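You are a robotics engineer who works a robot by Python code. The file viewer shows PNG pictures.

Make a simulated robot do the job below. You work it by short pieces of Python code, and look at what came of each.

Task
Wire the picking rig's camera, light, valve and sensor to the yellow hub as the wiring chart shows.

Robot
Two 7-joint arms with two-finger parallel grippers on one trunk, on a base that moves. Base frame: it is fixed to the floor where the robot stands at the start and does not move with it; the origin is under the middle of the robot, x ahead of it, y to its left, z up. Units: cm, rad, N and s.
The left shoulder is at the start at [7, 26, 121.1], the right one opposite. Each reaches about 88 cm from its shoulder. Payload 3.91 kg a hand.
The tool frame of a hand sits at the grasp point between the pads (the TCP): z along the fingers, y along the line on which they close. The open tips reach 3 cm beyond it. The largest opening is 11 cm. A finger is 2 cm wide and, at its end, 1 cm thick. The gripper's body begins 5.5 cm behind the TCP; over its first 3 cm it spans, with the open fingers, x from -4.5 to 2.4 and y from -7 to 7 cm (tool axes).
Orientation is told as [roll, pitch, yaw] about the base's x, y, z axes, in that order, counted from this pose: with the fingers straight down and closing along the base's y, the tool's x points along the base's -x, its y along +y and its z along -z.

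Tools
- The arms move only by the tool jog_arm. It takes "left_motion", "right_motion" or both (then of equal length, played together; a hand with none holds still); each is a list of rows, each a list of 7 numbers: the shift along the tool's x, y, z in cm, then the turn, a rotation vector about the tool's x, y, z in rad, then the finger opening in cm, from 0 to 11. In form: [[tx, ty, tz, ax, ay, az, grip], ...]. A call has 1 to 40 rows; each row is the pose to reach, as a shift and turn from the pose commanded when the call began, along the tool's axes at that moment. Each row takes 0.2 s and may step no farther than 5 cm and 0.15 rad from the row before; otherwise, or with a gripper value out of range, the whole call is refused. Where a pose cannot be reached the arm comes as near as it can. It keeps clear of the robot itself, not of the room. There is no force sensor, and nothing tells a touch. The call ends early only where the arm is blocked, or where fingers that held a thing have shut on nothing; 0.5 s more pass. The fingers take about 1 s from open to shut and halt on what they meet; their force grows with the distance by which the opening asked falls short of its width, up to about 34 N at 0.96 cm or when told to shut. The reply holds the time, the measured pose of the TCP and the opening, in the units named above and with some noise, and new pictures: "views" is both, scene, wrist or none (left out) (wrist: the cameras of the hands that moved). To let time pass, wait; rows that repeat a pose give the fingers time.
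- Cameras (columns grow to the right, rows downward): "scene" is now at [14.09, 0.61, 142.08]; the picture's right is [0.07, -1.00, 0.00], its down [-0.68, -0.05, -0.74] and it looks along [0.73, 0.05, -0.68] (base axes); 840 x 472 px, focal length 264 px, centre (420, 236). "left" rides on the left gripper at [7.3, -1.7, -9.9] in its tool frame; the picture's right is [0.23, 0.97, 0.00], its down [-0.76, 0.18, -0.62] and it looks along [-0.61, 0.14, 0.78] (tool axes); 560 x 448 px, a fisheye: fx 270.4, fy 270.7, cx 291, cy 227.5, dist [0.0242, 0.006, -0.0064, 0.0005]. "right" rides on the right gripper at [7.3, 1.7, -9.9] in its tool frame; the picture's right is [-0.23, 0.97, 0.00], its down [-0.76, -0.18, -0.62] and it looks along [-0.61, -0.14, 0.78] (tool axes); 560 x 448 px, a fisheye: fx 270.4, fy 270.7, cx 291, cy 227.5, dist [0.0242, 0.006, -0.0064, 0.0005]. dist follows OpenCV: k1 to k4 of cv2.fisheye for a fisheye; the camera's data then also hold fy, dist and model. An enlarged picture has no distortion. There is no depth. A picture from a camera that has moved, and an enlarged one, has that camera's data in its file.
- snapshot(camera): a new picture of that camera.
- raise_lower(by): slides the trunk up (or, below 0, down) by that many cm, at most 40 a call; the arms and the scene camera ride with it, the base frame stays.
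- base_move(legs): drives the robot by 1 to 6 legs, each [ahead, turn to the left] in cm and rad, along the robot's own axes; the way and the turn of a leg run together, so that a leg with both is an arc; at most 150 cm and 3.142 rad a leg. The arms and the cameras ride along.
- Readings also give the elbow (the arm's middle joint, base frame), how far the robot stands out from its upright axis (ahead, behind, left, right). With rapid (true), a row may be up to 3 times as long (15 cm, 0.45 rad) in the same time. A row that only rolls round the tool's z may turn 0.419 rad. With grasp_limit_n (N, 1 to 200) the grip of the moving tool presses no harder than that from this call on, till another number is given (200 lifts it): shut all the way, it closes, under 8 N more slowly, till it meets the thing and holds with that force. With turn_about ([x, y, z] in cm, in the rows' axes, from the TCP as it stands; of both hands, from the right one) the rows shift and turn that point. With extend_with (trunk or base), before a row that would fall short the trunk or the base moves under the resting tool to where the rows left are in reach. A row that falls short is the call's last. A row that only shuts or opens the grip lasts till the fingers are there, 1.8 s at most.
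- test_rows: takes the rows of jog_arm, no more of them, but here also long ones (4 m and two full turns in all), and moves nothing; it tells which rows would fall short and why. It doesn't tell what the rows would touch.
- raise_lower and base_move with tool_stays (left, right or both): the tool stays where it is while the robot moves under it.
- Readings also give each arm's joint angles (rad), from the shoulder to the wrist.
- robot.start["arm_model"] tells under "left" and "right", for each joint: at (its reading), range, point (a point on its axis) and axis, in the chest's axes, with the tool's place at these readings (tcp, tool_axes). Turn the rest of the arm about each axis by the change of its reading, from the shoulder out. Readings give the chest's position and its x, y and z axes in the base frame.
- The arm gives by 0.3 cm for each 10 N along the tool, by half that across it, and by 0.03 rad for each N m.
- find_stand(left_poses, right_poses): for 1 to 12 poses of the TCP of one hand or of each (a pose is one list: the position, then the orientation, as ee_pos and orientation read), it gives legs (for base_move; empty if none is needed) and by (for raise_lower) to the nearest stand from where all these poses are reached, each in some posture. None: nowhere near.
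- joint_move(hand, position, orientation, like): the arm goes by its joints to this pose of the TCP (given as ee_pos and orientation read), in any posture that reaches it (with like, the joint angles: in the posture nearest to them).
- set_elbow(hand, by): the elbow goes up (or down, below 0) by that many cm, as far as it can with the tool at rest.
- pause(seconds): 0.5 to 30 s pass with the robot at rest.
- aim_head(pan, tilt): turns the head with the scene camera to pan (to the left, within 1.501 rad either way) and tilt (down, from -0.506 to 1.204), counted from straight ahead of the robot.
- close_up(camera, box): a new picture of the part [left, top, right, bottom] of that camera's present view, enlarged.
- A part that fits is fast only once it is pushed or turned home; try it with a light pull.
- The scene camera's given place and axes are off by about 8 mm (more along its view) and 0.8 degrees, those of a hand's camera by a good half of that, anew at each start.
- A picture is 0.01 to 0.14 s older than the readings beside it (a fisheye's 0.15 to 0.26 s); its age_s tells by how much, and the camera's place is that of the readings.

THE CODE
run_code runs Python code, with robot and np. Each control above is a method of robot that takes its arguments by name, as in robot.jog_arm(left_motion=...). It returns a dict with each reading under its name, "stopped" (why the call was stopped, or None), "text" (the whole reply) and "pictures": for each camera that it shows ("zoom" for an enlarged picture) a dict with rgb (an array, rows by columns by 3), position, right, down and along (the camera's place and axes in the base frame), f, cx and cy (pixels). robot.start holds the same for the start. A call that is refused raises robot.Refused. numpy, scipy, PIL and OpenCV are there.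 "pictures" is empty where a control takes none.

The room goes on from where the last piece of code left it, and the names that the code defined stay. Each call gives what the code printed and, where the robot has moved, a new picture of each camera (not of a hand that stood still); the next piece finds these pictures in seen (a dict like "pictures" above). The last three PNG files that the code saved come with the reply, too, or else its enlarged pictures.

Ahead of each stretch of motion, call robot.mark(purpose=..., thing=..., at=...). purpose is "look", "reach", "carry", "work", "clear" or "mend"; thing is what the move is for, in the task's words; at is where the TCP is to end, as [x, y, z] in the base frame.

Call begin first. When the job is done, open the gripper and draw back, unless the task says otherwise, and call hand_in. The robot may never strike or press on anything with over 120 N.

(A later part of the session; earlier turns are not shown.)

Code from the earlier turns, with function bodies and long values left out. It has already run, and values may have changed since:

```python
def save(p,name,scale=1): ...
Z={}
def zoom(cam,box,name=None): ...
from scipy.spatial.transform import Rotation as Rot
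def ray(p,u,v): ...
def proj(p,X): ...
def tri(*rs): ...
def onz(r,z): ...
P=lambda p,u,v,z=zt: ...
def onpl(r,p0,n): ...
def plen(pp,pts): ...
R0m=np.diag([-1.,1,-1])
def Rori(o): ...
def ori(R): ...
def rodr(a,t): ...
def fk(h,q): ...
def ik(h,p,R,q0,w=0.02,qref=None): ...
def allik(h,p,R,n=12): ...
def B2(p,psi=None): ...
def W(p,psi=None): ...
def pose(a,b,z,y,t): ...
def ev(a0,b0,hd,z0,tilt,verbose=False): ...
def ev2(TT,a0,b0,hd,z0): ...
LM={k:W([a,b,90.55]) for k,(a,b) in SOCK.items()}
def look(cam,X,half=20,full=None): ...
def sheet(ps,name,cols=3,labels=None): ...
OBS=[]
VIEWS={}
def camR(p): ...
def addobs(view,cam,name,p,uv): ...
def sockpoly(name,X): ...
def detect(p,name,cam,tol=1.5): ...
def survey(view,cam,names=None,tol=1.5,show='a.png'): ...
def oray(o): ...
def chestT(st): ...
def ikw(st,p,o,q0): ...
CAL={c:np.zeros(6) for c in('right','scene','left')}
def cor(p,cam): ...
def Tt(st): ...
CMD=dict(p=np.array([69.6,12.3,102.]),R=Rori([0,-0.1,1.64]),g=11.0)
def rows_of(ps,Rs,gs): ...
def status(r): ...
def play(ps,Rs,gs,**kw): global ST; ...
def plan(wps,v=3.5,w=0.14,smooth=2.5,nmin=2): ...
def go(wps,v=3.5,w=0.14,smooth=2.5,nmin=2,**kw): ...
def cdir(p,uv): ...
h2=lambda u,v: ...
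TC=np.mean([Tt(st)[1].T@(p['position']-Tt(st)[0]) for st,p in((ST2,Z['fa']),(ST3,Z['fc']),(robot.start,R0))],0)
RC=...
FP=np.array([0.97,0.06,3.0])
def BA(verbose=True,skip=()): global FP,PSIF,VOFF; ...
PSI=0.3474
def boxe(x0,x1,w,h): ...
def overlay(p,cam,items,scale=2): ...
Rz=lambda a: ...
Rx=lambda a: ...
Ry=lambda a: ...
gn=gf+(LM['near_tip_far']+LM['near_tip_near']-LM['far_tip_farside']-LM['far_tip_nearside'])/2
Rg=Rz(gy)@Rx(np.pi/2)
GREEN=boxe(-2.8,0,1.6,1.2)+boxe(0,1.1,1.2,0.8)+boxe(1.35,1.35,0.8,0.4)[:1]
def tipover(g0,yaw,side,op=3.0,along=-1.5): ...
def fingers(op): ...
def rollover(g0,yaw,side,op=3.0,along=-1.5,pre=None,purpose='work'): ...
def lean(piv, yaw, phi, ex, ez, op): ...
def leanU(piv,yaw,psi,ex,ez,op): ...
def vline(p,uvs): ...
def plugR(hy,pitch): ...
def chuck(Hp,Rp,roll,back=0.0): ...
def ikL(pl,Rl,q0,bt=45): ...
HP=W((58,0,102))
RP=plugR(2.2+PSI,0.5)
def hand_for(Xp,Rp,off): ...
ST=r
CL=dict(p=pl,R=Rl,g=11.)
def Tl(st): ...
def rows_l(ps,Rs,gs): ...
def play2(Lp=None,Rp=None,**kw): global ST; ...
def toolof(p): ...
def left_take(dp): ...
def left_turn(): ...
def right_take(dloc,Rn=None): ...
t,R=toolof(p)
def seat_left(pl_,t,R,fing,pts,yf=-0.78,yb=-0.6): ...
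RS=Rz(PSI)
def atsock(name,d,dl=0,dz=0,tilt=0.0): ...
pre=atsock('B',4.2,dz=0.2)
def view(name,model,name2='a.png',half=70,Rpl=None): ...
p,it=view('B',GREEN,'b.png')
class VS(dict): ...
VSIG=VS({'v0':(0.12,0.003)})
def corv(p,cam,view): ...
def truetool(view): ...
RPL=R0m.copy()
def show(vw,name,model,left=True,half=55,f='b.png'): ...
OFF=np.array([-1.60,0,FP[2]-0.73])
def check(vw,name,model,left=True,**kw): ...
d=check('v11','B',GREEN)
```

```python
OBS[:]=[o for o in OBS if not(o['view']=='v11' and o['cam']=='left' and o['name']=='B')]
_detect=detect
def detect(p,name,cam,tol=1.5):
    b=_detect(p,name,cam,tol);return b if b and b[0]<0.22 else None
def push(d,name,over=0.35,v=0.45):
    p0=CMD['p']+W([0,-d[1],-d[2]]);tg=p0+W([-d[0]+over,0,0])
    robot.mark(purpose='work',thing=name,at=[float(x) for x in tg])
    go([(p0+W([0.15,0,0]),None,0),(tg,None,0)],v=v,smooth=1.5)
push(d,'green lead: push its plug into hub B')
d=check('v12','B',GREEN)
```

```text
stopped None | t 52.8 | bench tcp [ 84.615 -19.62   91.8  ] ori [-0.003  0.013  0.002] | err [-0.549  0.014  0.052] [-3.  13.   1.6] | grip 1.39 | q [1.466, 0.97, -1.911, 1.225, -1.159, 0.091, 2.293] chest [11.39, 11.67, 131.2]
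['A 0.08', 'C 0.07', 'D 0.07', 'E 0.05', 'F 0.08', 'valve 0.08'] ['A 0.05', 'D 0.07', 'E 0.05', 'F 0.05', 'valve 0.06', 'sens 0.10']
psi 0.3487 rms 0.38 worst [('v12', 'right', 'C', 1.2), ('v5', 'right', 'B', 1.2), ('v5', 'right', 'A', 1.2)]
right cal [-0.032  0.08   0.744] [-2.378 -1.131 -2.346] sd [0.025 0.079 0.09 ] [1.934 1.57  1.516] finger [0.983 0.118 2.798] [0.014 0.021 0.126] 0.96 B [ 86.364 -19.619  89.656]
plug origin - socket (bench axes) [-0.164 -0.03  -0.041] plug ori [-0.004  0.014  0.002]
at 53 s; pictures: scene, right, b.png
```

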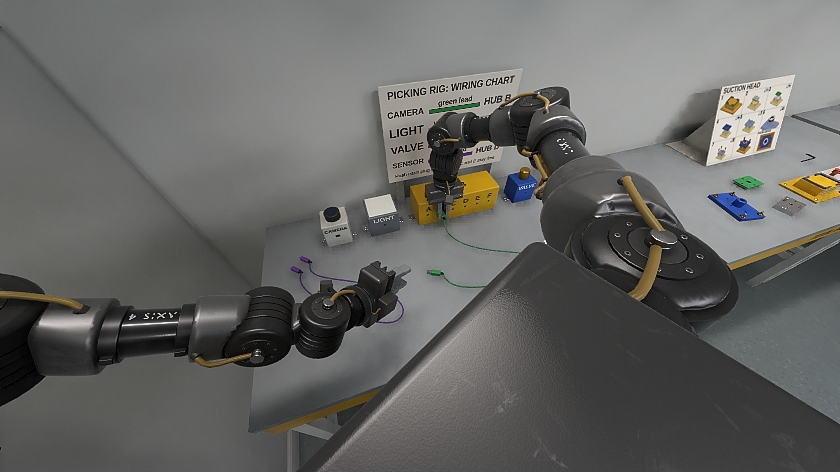

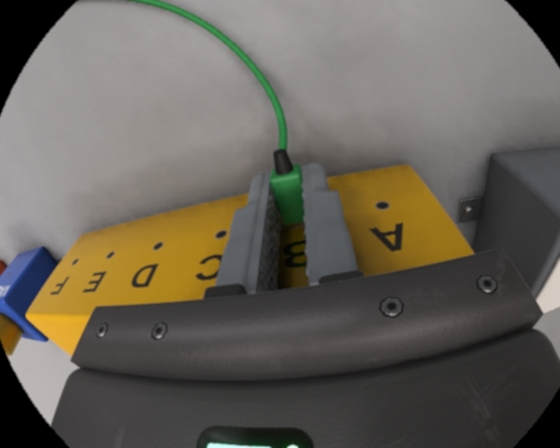

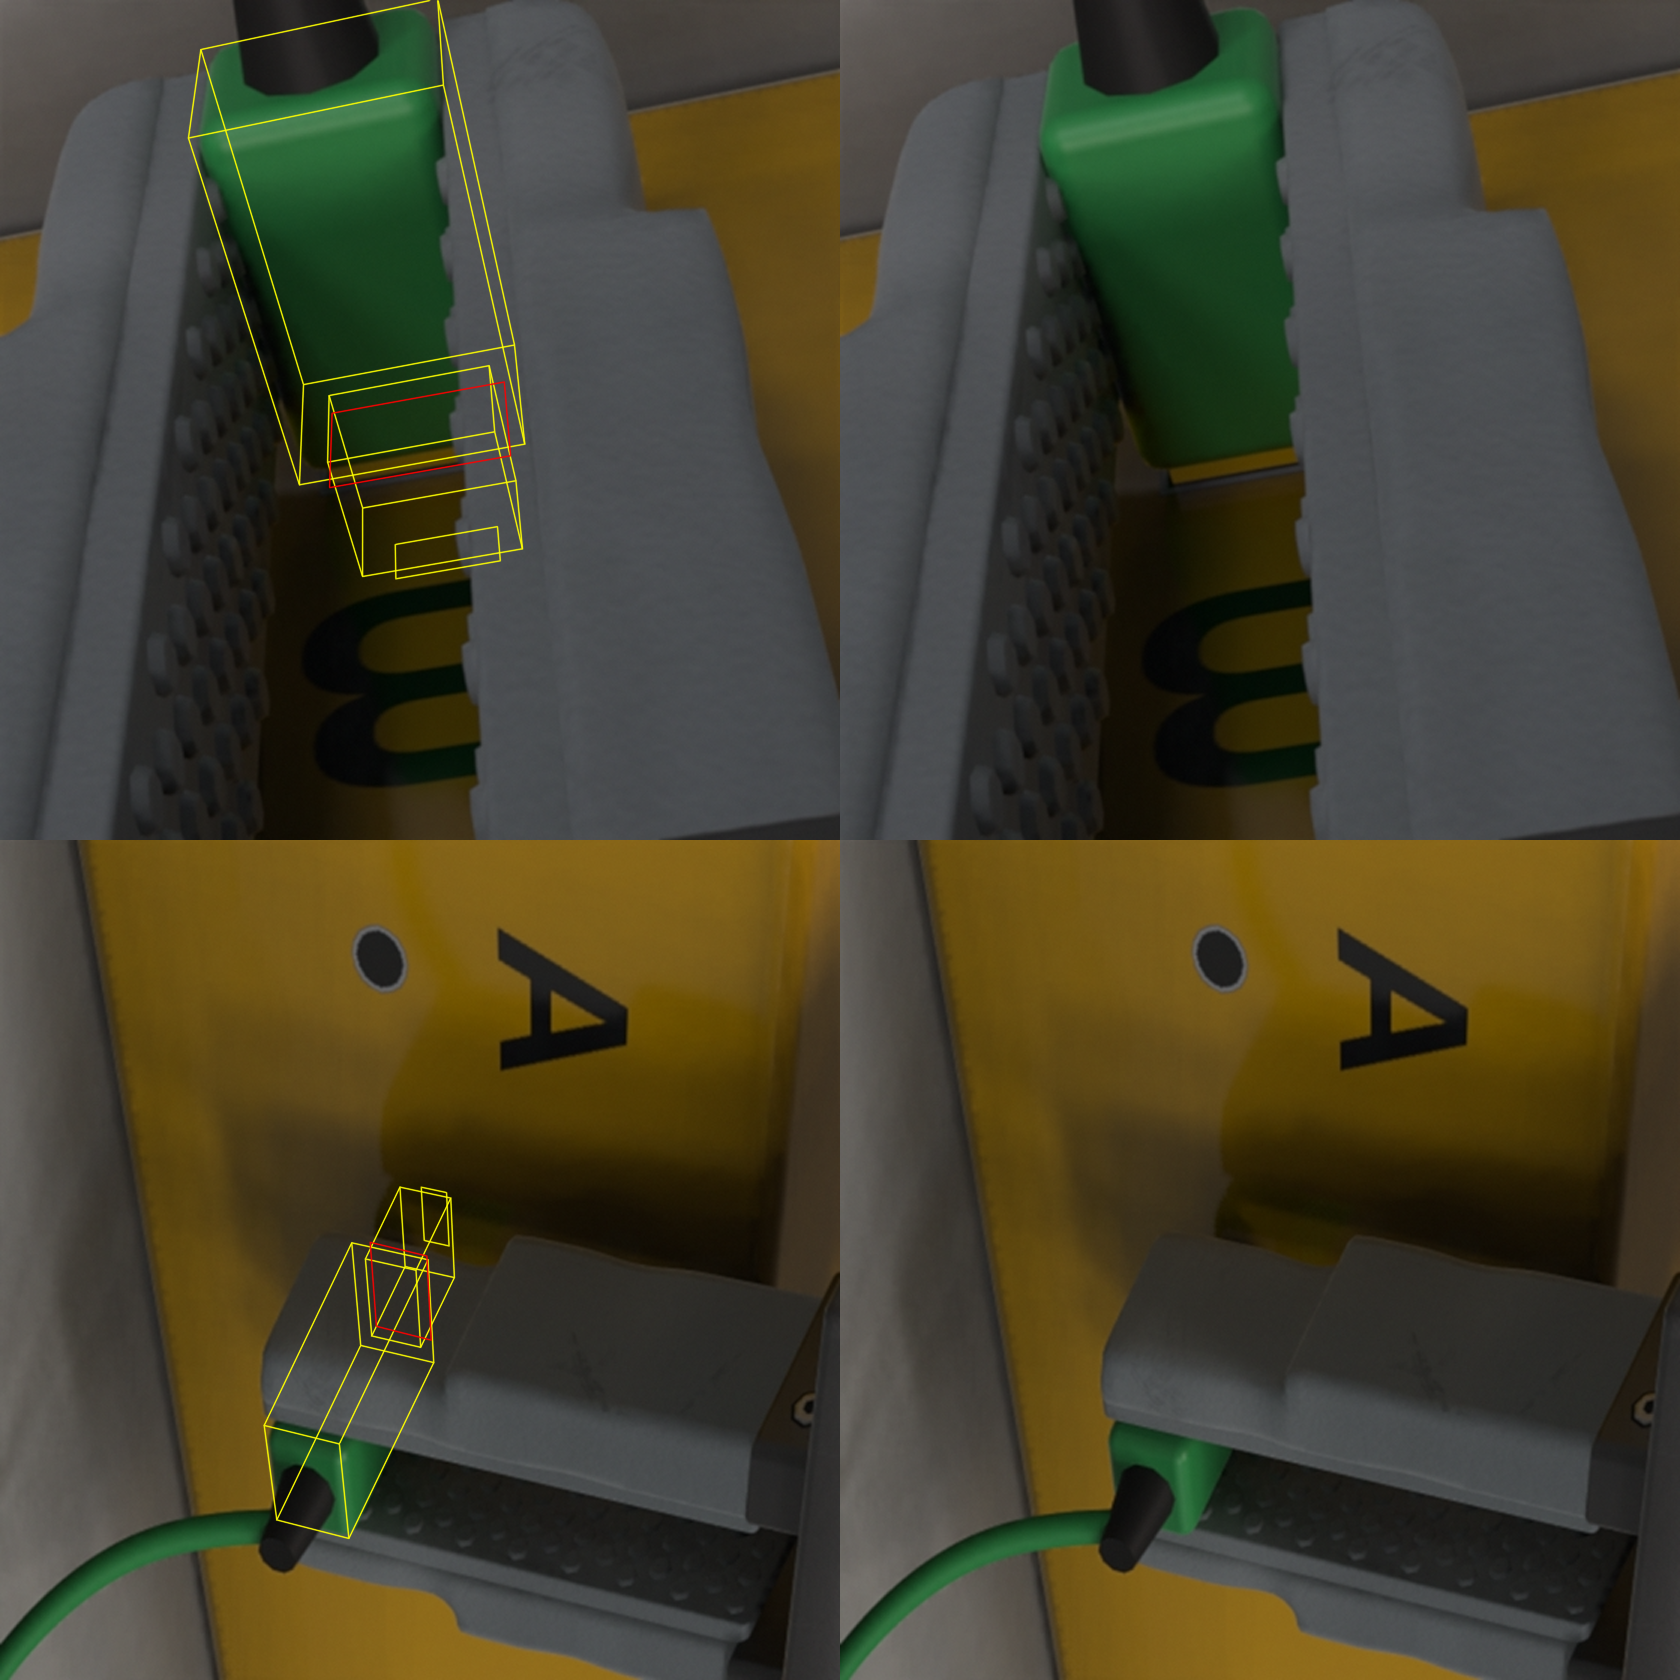

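```python
VSIG['v12']=(0.3,0.01)
go([(CMD['p']+W([0.3,0,0.02]),None,0)],v=0.3,smooth=1)
VSIG['v13']=(0.3,0.01)
d=check('v13','B',GREEN,left=False,half=45)
```

```text
stopped None | t 53.6 | bench tcp [ 84.762 -19.567  91.68 ] ori [-0.002  0.013  0.002] | err [-0.702  0.068 -0.088] [-2.  13.   1.6] | grip 1.39 | q [1.464, 0.963, -1.911, 1.21, -1.159, 0.098, 2.286] chest [11.34, 11.58, 131.18]
['A 0.09', 'C 0.12', 'D 0.08', 'E 0.09', 'F 0.10', 'valve 0.11'] None
psi 0.348 rms 0.35 worst [('v12', 'right', 'C', 1.2), ('v3', 'right', 'B', 1.1), ('v5', 'right', 'B', 1.1)]
right cal [-0.025  0.074  0.764] [-2.427 -1.497 -1.964] sd [0.027 0.079 0.092] [1.984 1.669 1.55 ] finger [0.981 0.113 2.803] [0.014 0.021 0.125] 0.79 B [ 86.317 -19.617  89.655]
plug origin - socket (bench axes) [ 0.093 -0.031 -0.043] plug ori [-0.004  0.015  0.002]
at 54 s; pictures: scene, b.png
```

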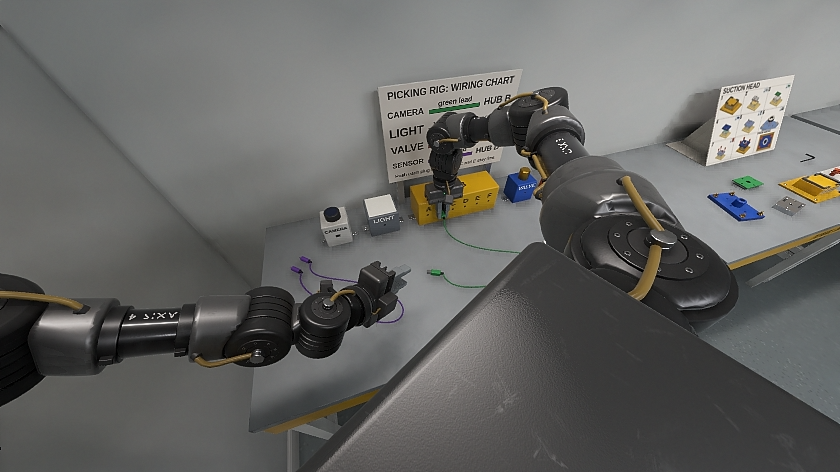

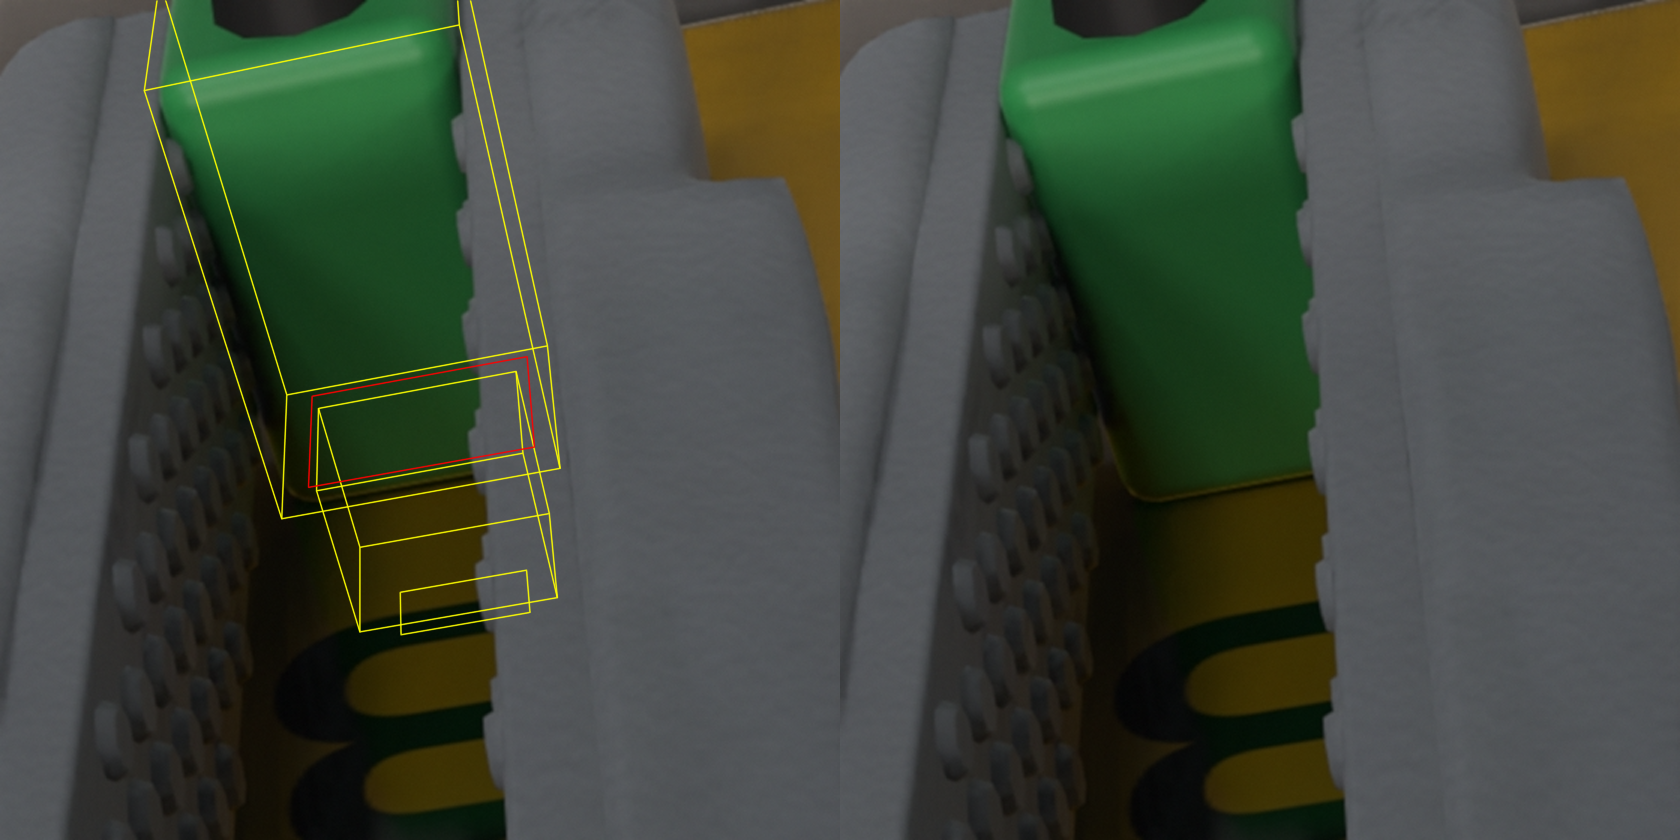

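```python
robot.mark(purpose='work',thing='green lead: light pull at hub B',at=[float(x) for x in CMD['p']+W([-0.76,0,0])])
go([(CMD['p']+W([-0.76,0,0]),None,0)],v=0.4,smooth=1)
VSIG['v14']=(0.3,0.01)
d=check('v14','B',GREEN,left=False,half=45)
# second green plug, from the standing left and scene cameras
Z['n1l']=look('left',gn,25);Z['n1s']=look('scene',gn,25)
it=[(GREEN,gn,Rg,(255,255,0))]
sheet([overlay(corv(Z['n1l'],'left','v12'),'left',it,1.5),overlay(Z['n1s'],'scene',it,1)],'c.png')
```

```text
stopped None | t 54.6 | bench tcp [ 84.734 -19.556  91.64 ] ori [-0.003 -0.002 -0.002] | err [ 0.03   0.078 -0.128] [-3.  -2.  -2.4] | grip 1.39 | q [1.464, 0.981, -1.904, 1.248, -1.152, 0.07, 2.307] chest [11.71, 11.63, 131.26]
['A 0.08', 'C 0.09', 'D 0.08', 'E 0.10', 'F 0.12', 'valve 0.13'] None
psi 0.3479 rms 0.34 worst [('v12', 'right', 'C', 1.2), ('v3', 'right', 'B', 1.1), ('v5', 'right', 'B', 1.1)]
right cal [-0.024  0.074  0.764] [-2.43  -1.567 -1.955] sd [0.026 0.079 0.092] [1.975 1.657 1.546] finger [0.981 0.113 2.803] [0.014 0.021 0.125] 0.79 B [ 86.317 -19.618  89.655]
plug origin - socket (bench axes) [ 0.094 -0.027 -0.048] plug ori [-0.005 -0.005 -0.002]
at 55 s; pictures: scene, b.png, c.png
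```

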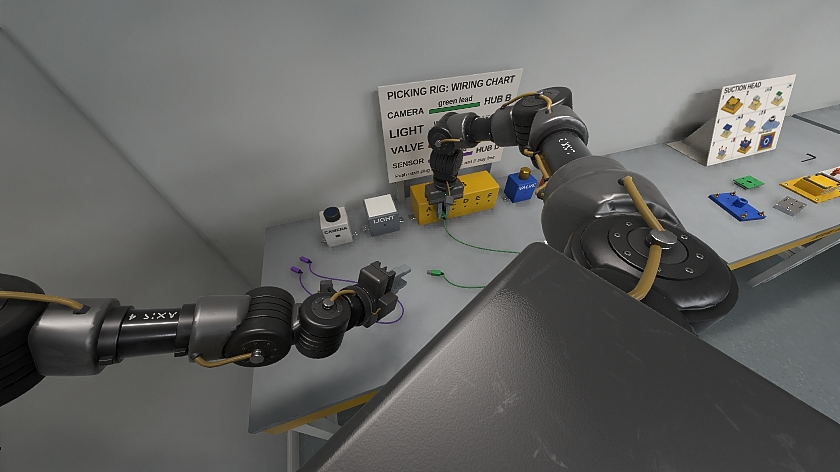

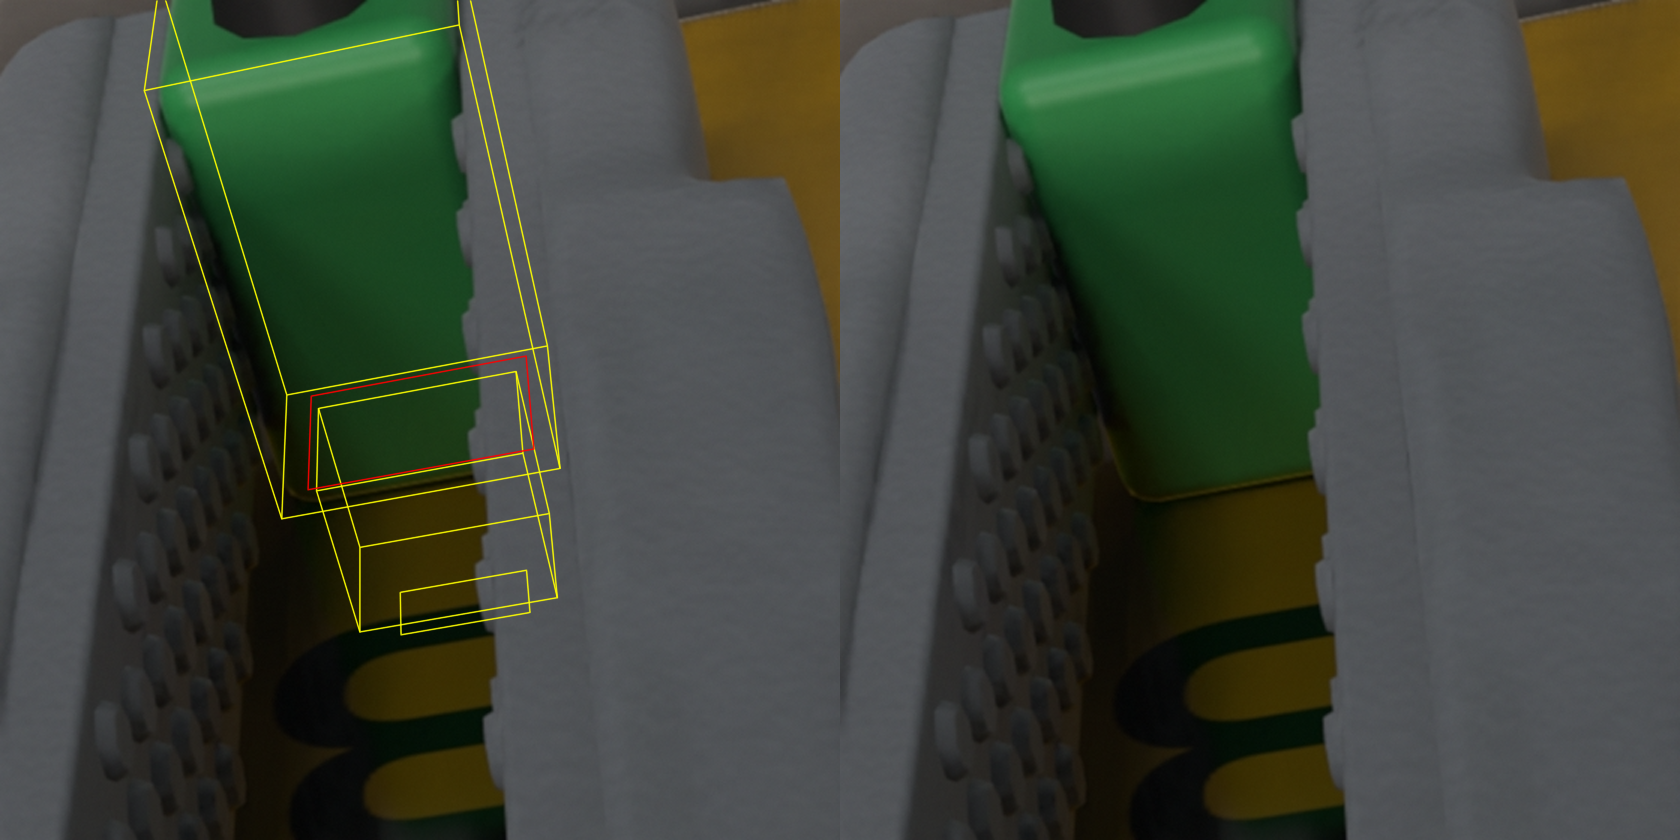

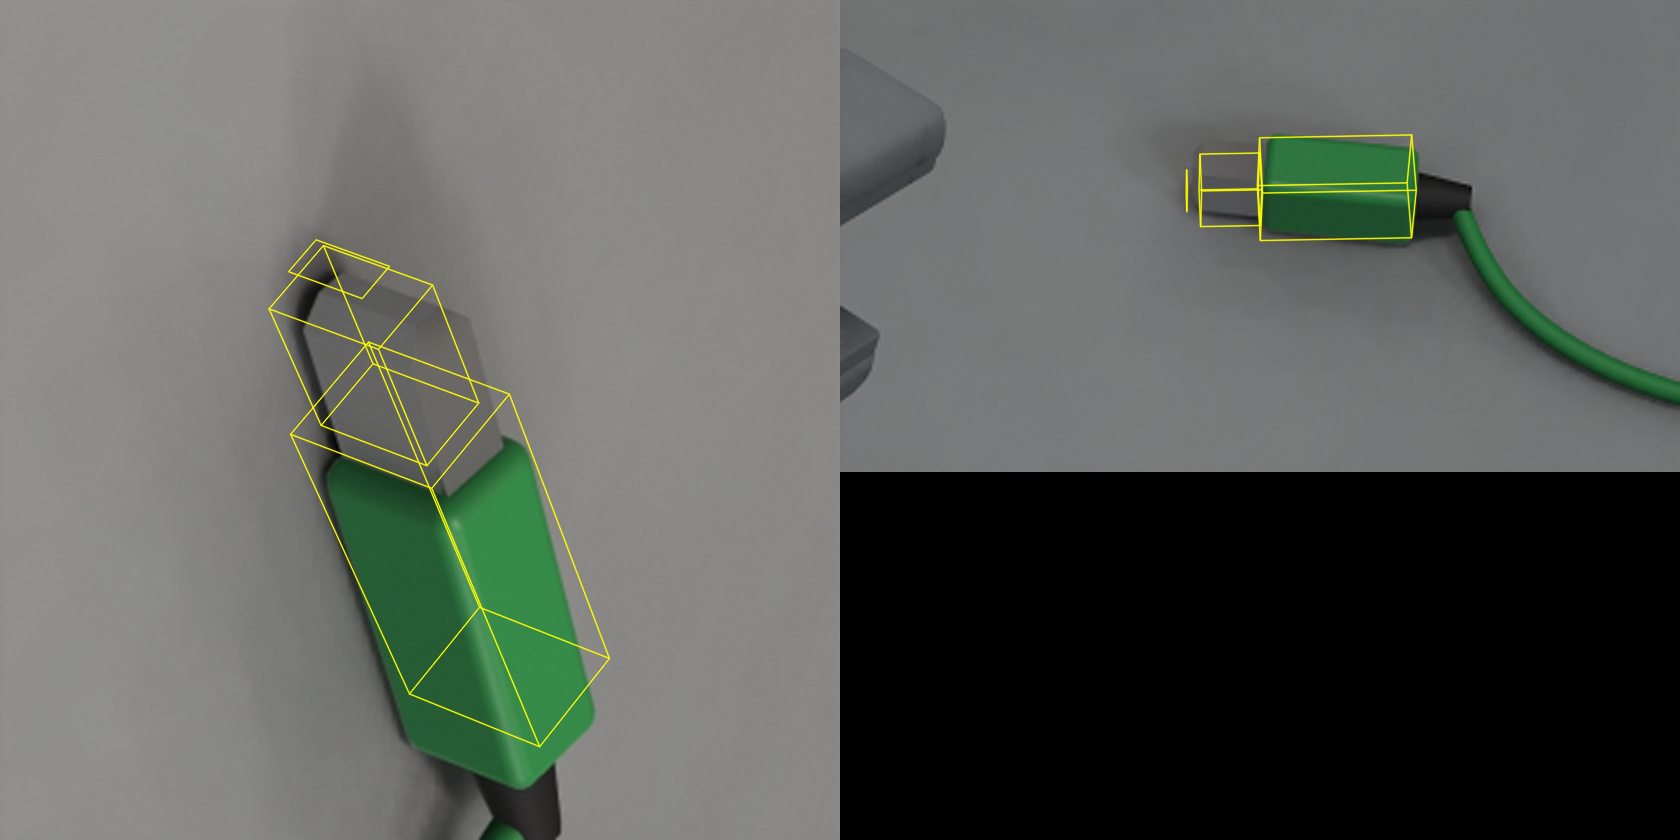

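```python
ZT=87.94-FP[2];TIP=float(FP[2]);print(ZT,TIP)
pl_=corv(Z['n1l'],'left','v12');h15=lambda u,v:((u+.5)/1.5-.5,(v+.5)/1.5-.5)
ps=cor(Z['n1s'],'scene')
a=onz(ray(ps,1270-840,182),ZT+1.55);b=onz(ray(ps,1410-840,192),ZT+1.55);y2=np.arctan2(*(a-b)[[1,0]]);print(y2)
gn2=np.array([gn[0]+0.12,gn[1]-0.1,ZT+0.8]);Rq=Rz(y2);c=gn2+Rq@[-1.7,0,0];c[2]=ZT+TIP+0.4
p0=CMD['p']+W([0.1,0,0])
robot.mark(purpose='clear',thing='green lead at hub B',at=[float(x) for x in p0])
play([p0],[CMD['R']],[3.0])
robot.mark(purpose='reach',thing='green lead: its second plug',at=[float(x) for x in c])
Rr=plan([(p0+W([-0.6,0,3.4]),None,3.0),(c+W([2,-1,5.5]),Rq@R0m,3.0),(c+[0,0,2.6],Rq@R0m,3.0)],v=2.5,smooth=2);N=len(Rr[0])
sm=lambda x:(1-np.cos(np.pi*np.clip(x,0,1)))/2
play2(([CL['p']]*N,[CL['R']@Rz(-np.pi/2*sm((i+1)/9)) for i in range(N)],[2.6]*N),Rr)
print(survey('v15','right',show=None))
Z['n2']=look('right',gn2+Rq@[-1,0,0],55)
sheet([overlay(Z['n2'],'right',[(GREEN,gn2,Rq@Rx(np.pi/2),(255,255,0))],1.5),overlay(look('right',LM['B']+W([-1.5,0,0]),45),'right',[],1.5)],'a.png')
```

```text
85.13685352609475 2.8031464739052465
1.5185042085219422
stopped None | t 55.2 | bench tcp [ 84.745 -19.614  91.65 ] ori [-0.003 -0.002 -0.002] | err [-0.059  0.021 -0.118] [-3.  -2.  -2.4] | grip 2.98 | q [1.464, 0.981, -1.904, 1.244, -1.152, 0.072, 2.306] chest [11.67, 11.62, 131.26]
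stopped None | t 58.4 | bench tcp [ 65.912 -10.912  90.92 ] ori [-0.001  0.001  1.174] | err [-0.135  0.109 -0.02 ] [-1.3 -0.5  2.5] | grip 2.98 | q [1.473, 1.023, -2.005, 2.073, -1.133, -0.29, 1.838] chest [11.49, 11.66, 131.09]
  left err (tool) [0.153 0.049 0.031] [-1.5 -1.2  1.3] grip 2.58 elbow [ 43.6  46.  118.7] [1.258, -0.003, -1.819, 1.929, -0.23, -0.663, 1.459]
['A 0.03']
at 58 s; pictures: scene, right, left, a.png
```

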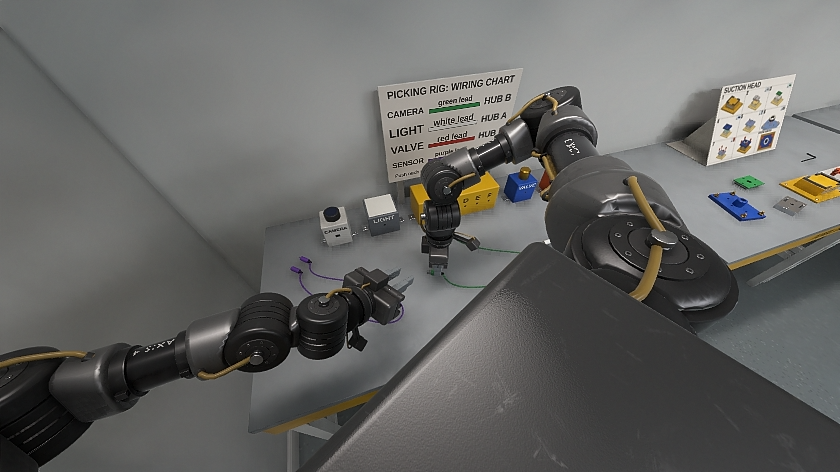

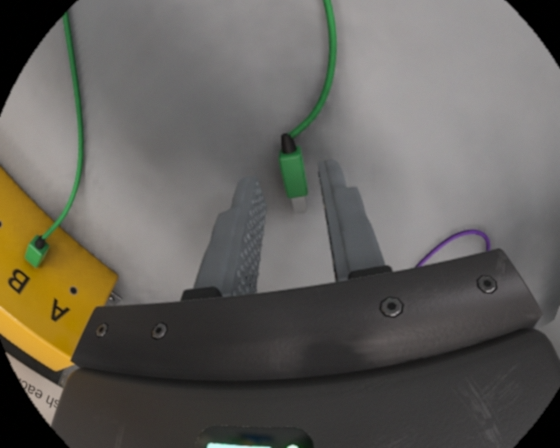

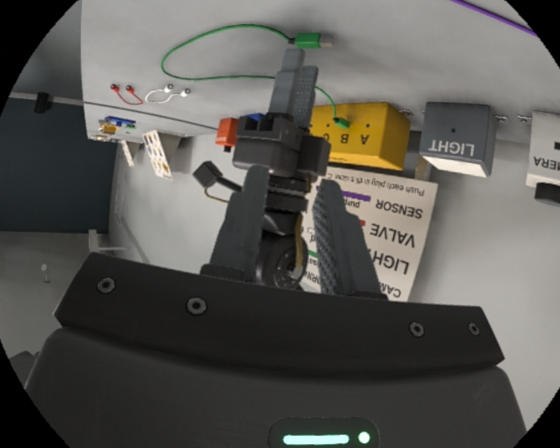

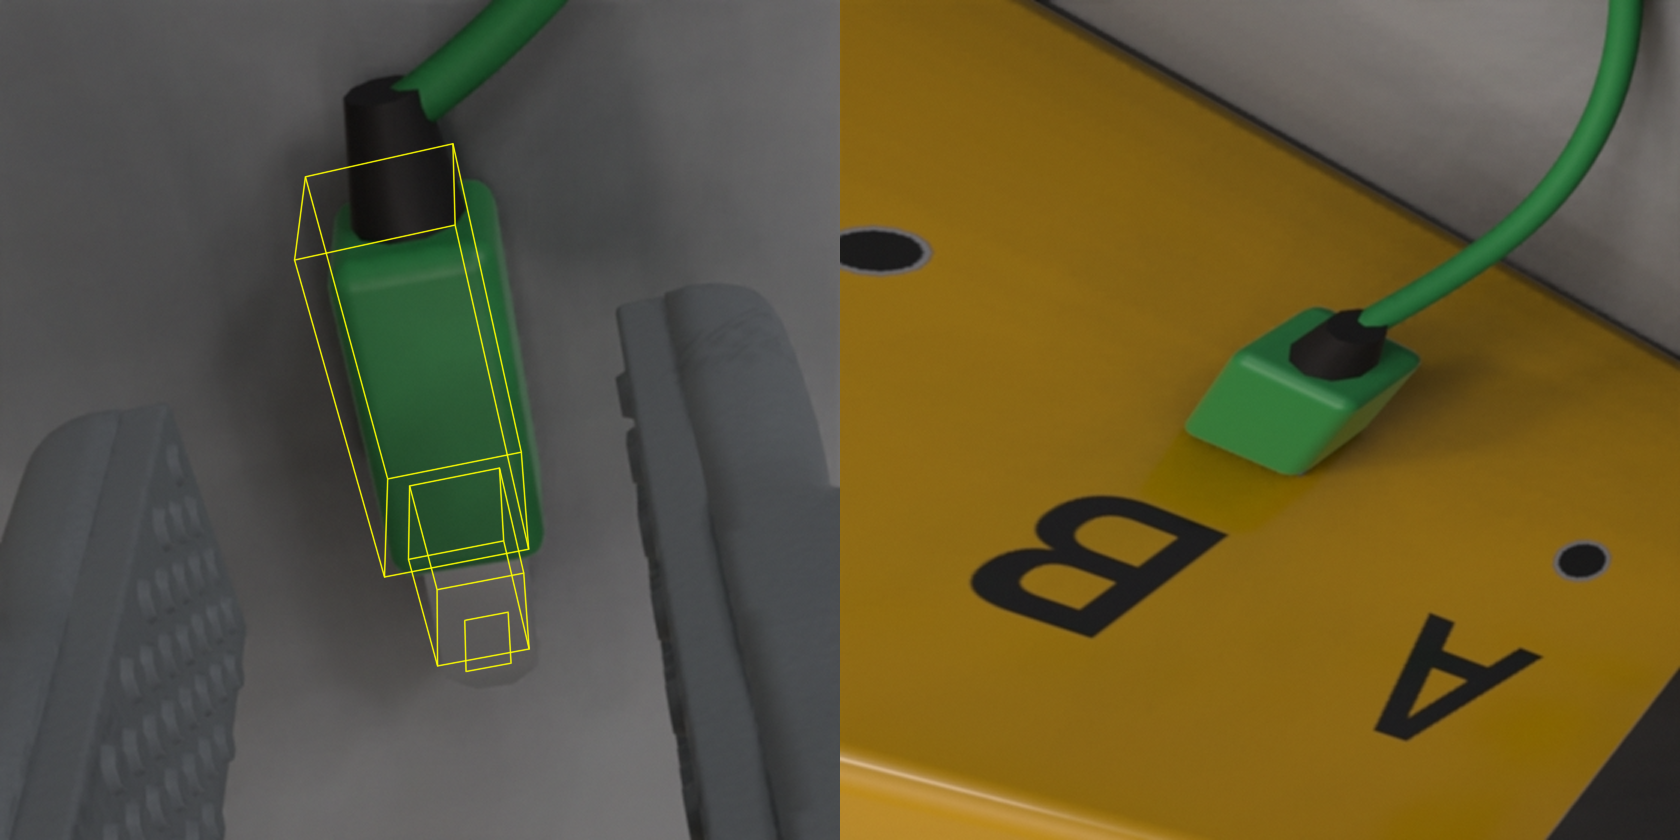

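```python
gn2=gn2+Rq@[0.14,0.12,0];Rq=Rz(y2-0.035);c=gn2+Rq@[-1.7,0,0];c[2]=ZT+TIP+0.35;Rn=Rq@R0m
def grasp(c,Rn,lim,lo,hi,op=2.4):
    ps,Rs,gs=plan([(c+(CMD['p']-c)*[0,0,0.6],Rn,CMD['g']),(c,Rn,op)],v=1.2,smooth=1.5)
    play(ps+[c,c],Rs+[Rn,Rn],gs+[op,0],grasp_limit_n=lim)
    assert lo<ST['right_gripper_width']<hi
grasp(c,Rn,20,1.0,1.35)
p=look('right',gn2,70);t,R=toolof(p);OFF=(R.T@(gn2-t))*[1,0,1];print(OFF)
sheet([overlay(p,'right',[(GREEN,t+R@OFF,R@R0m@Rx(np.pi/2),(255,255,0))],1.5)],'a.png')
Hc=HP+RP[:,0]*0.15
robot.mark(purpose='carry',thing='green lead: blade into the left hand',at=[float(x) for x in hand_for(Hc,RP,OFF)[0]])
a=hand_for(Hc-RP[:,0]*5.5,RP,OFF);b=hand_for(Hc-RP[:,0]*2.2,RP,OFF)
ps,Rs,gs=plan([(c+[0,0,3.5],Rori([0,-0.1,y2+0.2]),0),(a[0],a[1],0),(hand_for(Hc,RP,OFF)[0],a[1],0)],v=1.8,smooth=2.5)
play(ps,Rs,gs)
p=look('right',HP,60);t,R=toolof(p);tl,Rl_=Tl(ST);print('plug in left tool',Rl_.T@(t+R@OFF-tl))
sheet([overlay(p,'right',[],1.5),overlay(look('left',HP,60),'left',[],1.5)],'b.png')
```

```text
stopped None | t 60.5 | bench tcp [ 65.975 -10.68   88.27 ] ori [0.    0.001 1.135] | err [ 0.039  0.142 -0.02 ] [-0.9  0.4 -1.5] | grip 1.24 | q [1.405, 1.0, -2.005, 2.018, -1.08, -0.318, 1.834] chest [11.5, 11.66, 131.09]
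[-1.713  0.     2.301]
stopped None | t 63.8 | bench tcp [ 59.576  -2.035 103.32 ] ori [-0.001 -0.502  2.2  ] | err [ 0.12  -0.033  0.05 ] [ 2.1  0.5 -0.9] | grip 1.24 | q [1.623, 1.136, -1.822, 2.286, -0.991, 0.175, 0.963] chest [11.49, 11.65, 131.07]
plug in left tool [-0.268 -0.042  2.891]
at 64 s; pictures: scene, right, a.png, b.png
```

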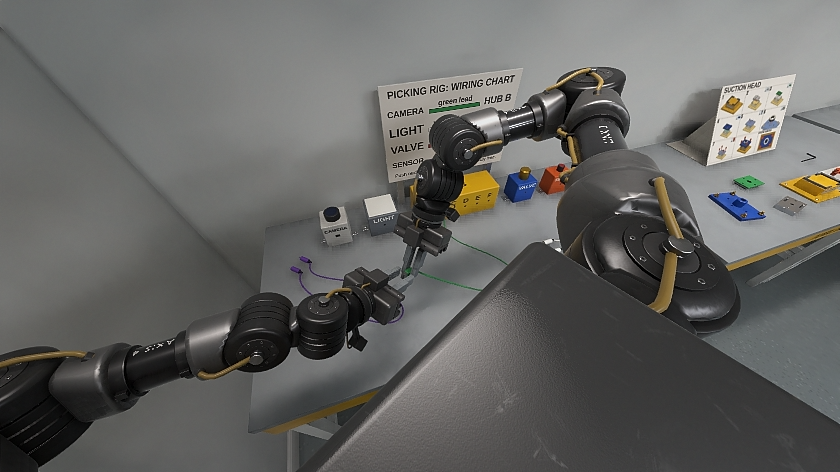

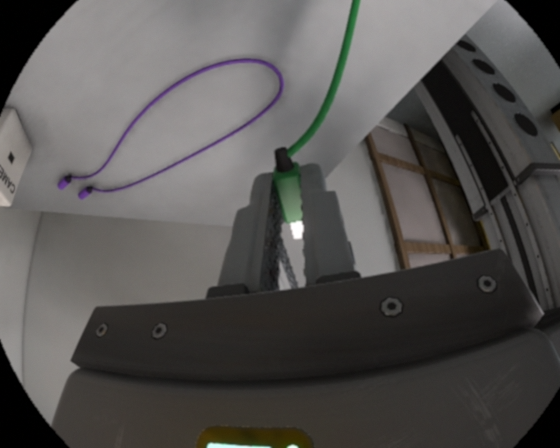

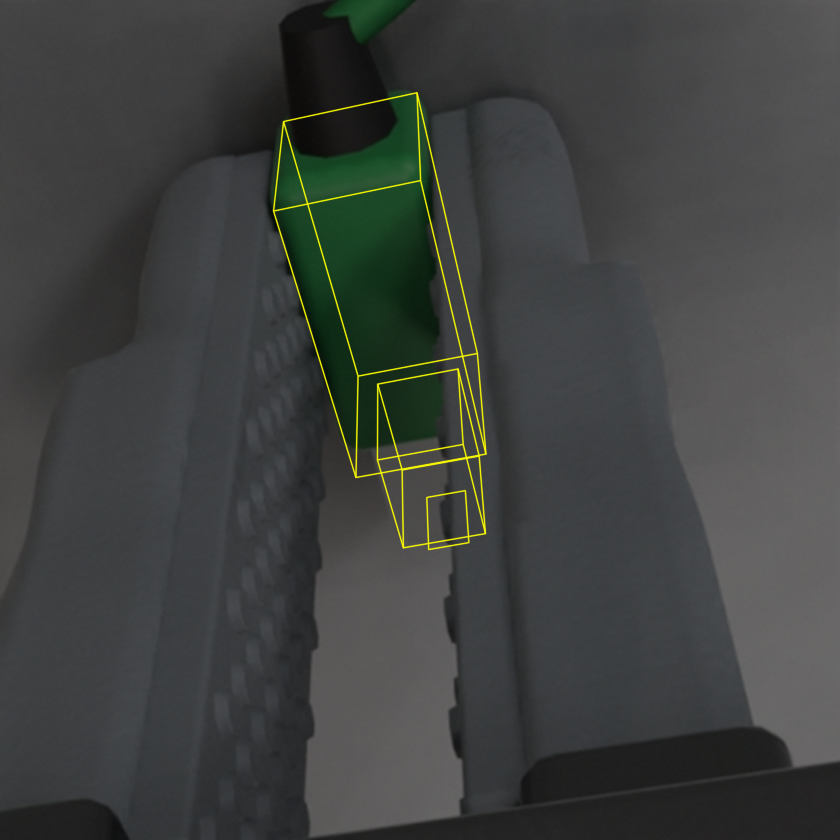

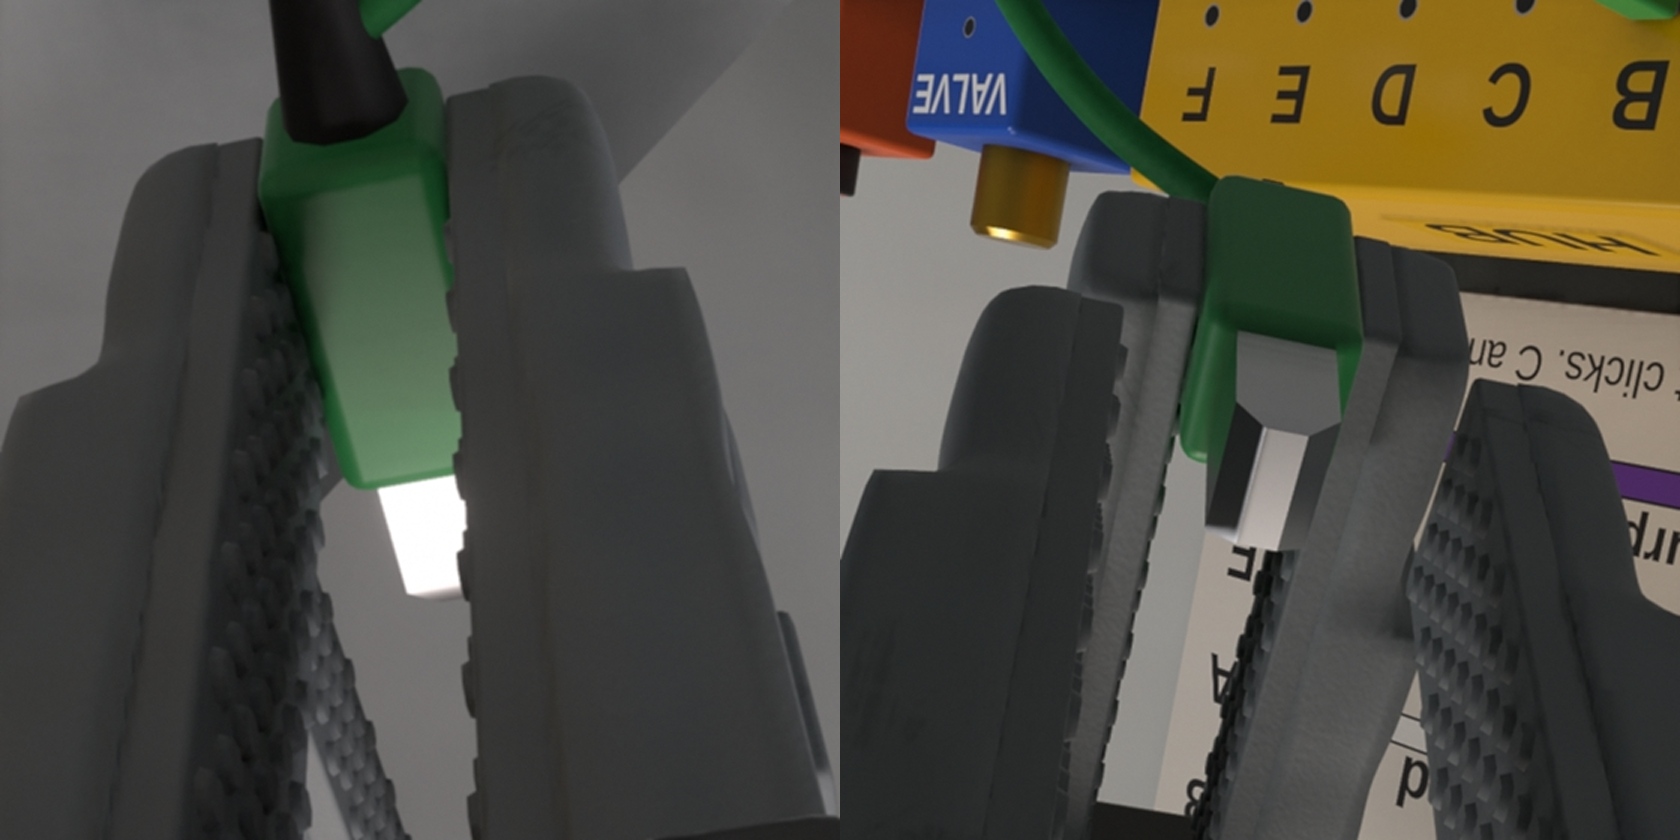

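```python
left_take(-RP[:,0]*0.08-RP[:,2]*0.12)
TH=0.17
robot.mark(purpose='work',thing='green lead: turn its plug a quarter',at=[float(x) for x in CL['p']])
angs=[0,0,0.12,0.45,0.82,1.18,1.46,np.pi/2];N=len(angs)
pc_=CMD['p']+CMD['R']@[0,0,2.2];Rs=[CMD['R']@Ry(-TH*a/angs[-1]) for a in angs]
print(ori(Rs[-1]))
assert abs(ori(Rs[-1])[1]+0.5+TH)<0.01
play2(([CL['p']]*N,[CL['R']@Rz(a) for a in angs],[0]*N),([pc_-R_@[0,0,2.2] for R_ in Rs],Rs,[3.0]*N))
p=look('right',HP,75);t,R=toolof(p);tl,Rl_=Tl(ST)
X=tl+Rl_@[-0.1,0,3.05];RPL=R0m@Ry(TH)
print('left axis point in right tool',R.T@(X-t),R.T@-Rl_[:,2],RPL[:,0])
it=[(GREEN,X,R@RPL,(255,255,0))]
sheet([overlay(p,'right',it,1.5),overlay(look('left',HP,75),'left',[],1.5)],'a.png')
```

```text
stopped None | t 64.9 | bench tcp [ 59.388  -2.084 103.24 ] ori [-0.001 -0.502  2.2  ] | err [-0.076 -0.072  0.114] [ 2.1  0.5 -0.9] | grip 1.24 | q [1.618, 1.136, -1.824, 2.286, -0.988, 0.171, 0.962] chest [11.5, 11.66, 131.07]
  left err (tool) [0.191 0.021 0.045] [-0.5 -2.2  1.3] grip 0.71 elbow [ 43.6  46.  118.7] [1.257, -0.003, -1.819, 1.93, -0.23, -0.663, 1.459]
[ 0.    -0.67   2.547]
stopped None | t 67.2 | bench tcp [ 59.649  -2.274 102.96 ] ori [-0.001 -0.67   2.201] | err [ 0.002 -0.01   0.04 ] [ 0.5 -0.6 -0. ] | grip 3.04 | q [1.569, 1.208, -1.847, 2.208, -0.862, 0.307, 0.831] chest [11.49, 11.66, 131.07]
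  left err (tool) [ 0.027 -0.011 -0.044] [-4.2 -2.7 -0.8] grip 0.71 elbow [ 46.5  43.  127.8] [1.527, -0.119, -2.136, 1.932, 0.065, -0.648, 0.086]
left axis point in right tool [-1.741  0.283  2.497] [-0.985 -0.003  0.175] [-0.986  0.     0.169]
at 67 s; pictures: scene, right, left, a.png
```

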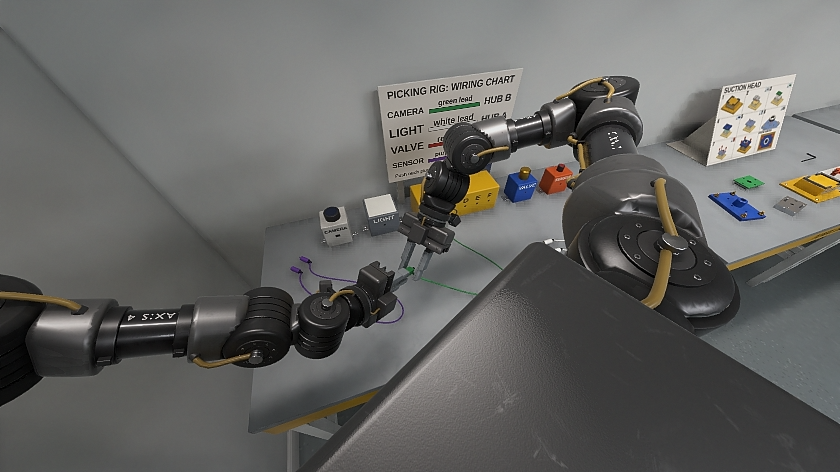

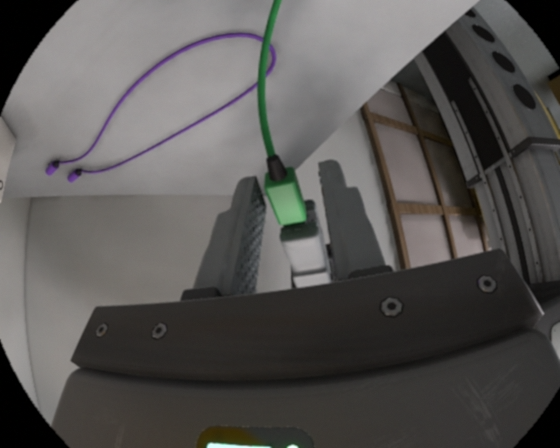

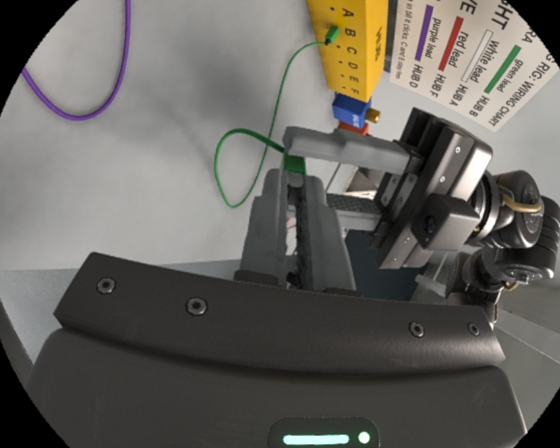

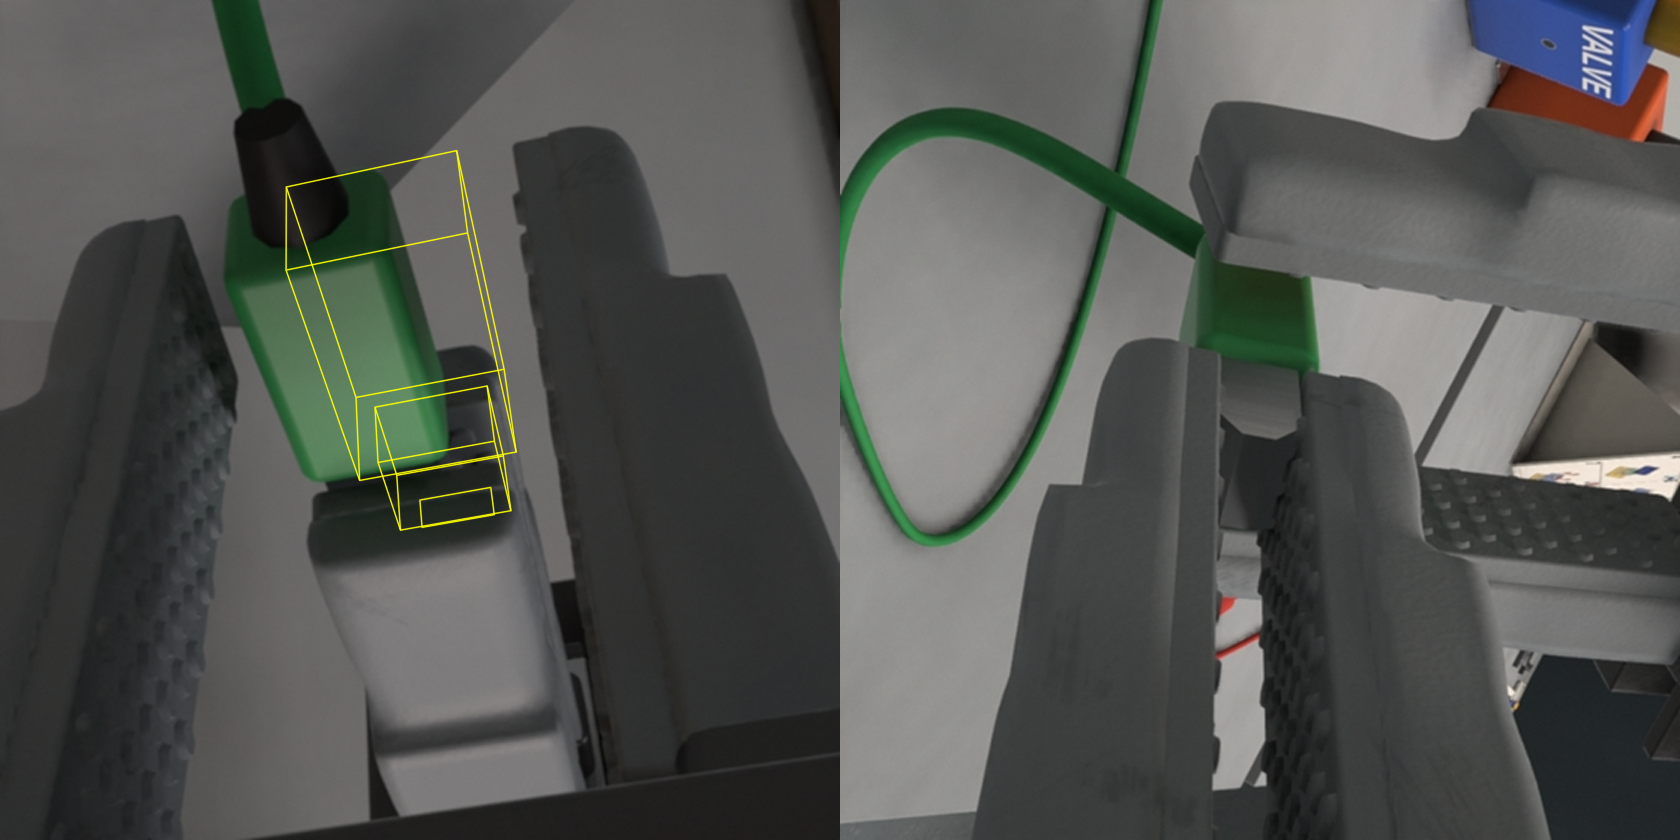

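```python
right_take([0.03,-0.28,0.15])
p=look('right',HP,70);t,R=toolof(p);tl,Rl_=Tl(ST);Z['n3']=p
OFF=R.T@(tl+Rl_@[0,0,3.05]-t);print('left axis point in right tool',OFF,R.T@-Rl_[:,2]);OFF=np.array([-1.7,0,2.2])
Z['n3l']=look('left',HP,75)
sheet([overlay(p,'right',[(GREEN,t+R@OFF,R@RPL,(255,255,0))],2)],'a.png');sheet([overlay(Z['n3l'],'left',[],2)],'b.png')
```

```text
stopped None | t 68.0 | bench tcp [ 59.846  -2.143 102.74 ] ori [-0.001 -0.67   2.201] | err [ 0.013 -0.101 -0.044] [ 0.5 -0.6 -0. ] | grip 1.42 | q [1.564, 1.199, -1.845, 2.197, -0.86, 0.307, 0.827] chest [11.5, 11.66, 131.07]
stopped None | t 68.7 | bench tcp [ 59.802  -2.116 102.71 ] ori [-0.001 -0.67   2.2  ] | err [-0.031 -0.074 -0.074] [ 0.5 -0.6 -1. ] | grip 1.42 | q [1.564, 1.199, -1.845, 2.197, -0.859, 0.305, 0.831] chest [11.5, 11.65, 131.07]
  left err (tool) [-0.032 -0.    -0.087] [-1.2 -3.6 -0.3] grip 2.59 elbow [ 46.5  43.  127.8] [1.527, -0.119, -2.136, 1.932, 0.063, -0.648, 0.087]
left axis point in right tool [-1.783  0.305  2.222] [-0.985 -0.003  0.172]
at 69 s; pictures: scene, right, left, a.png, b.png
```

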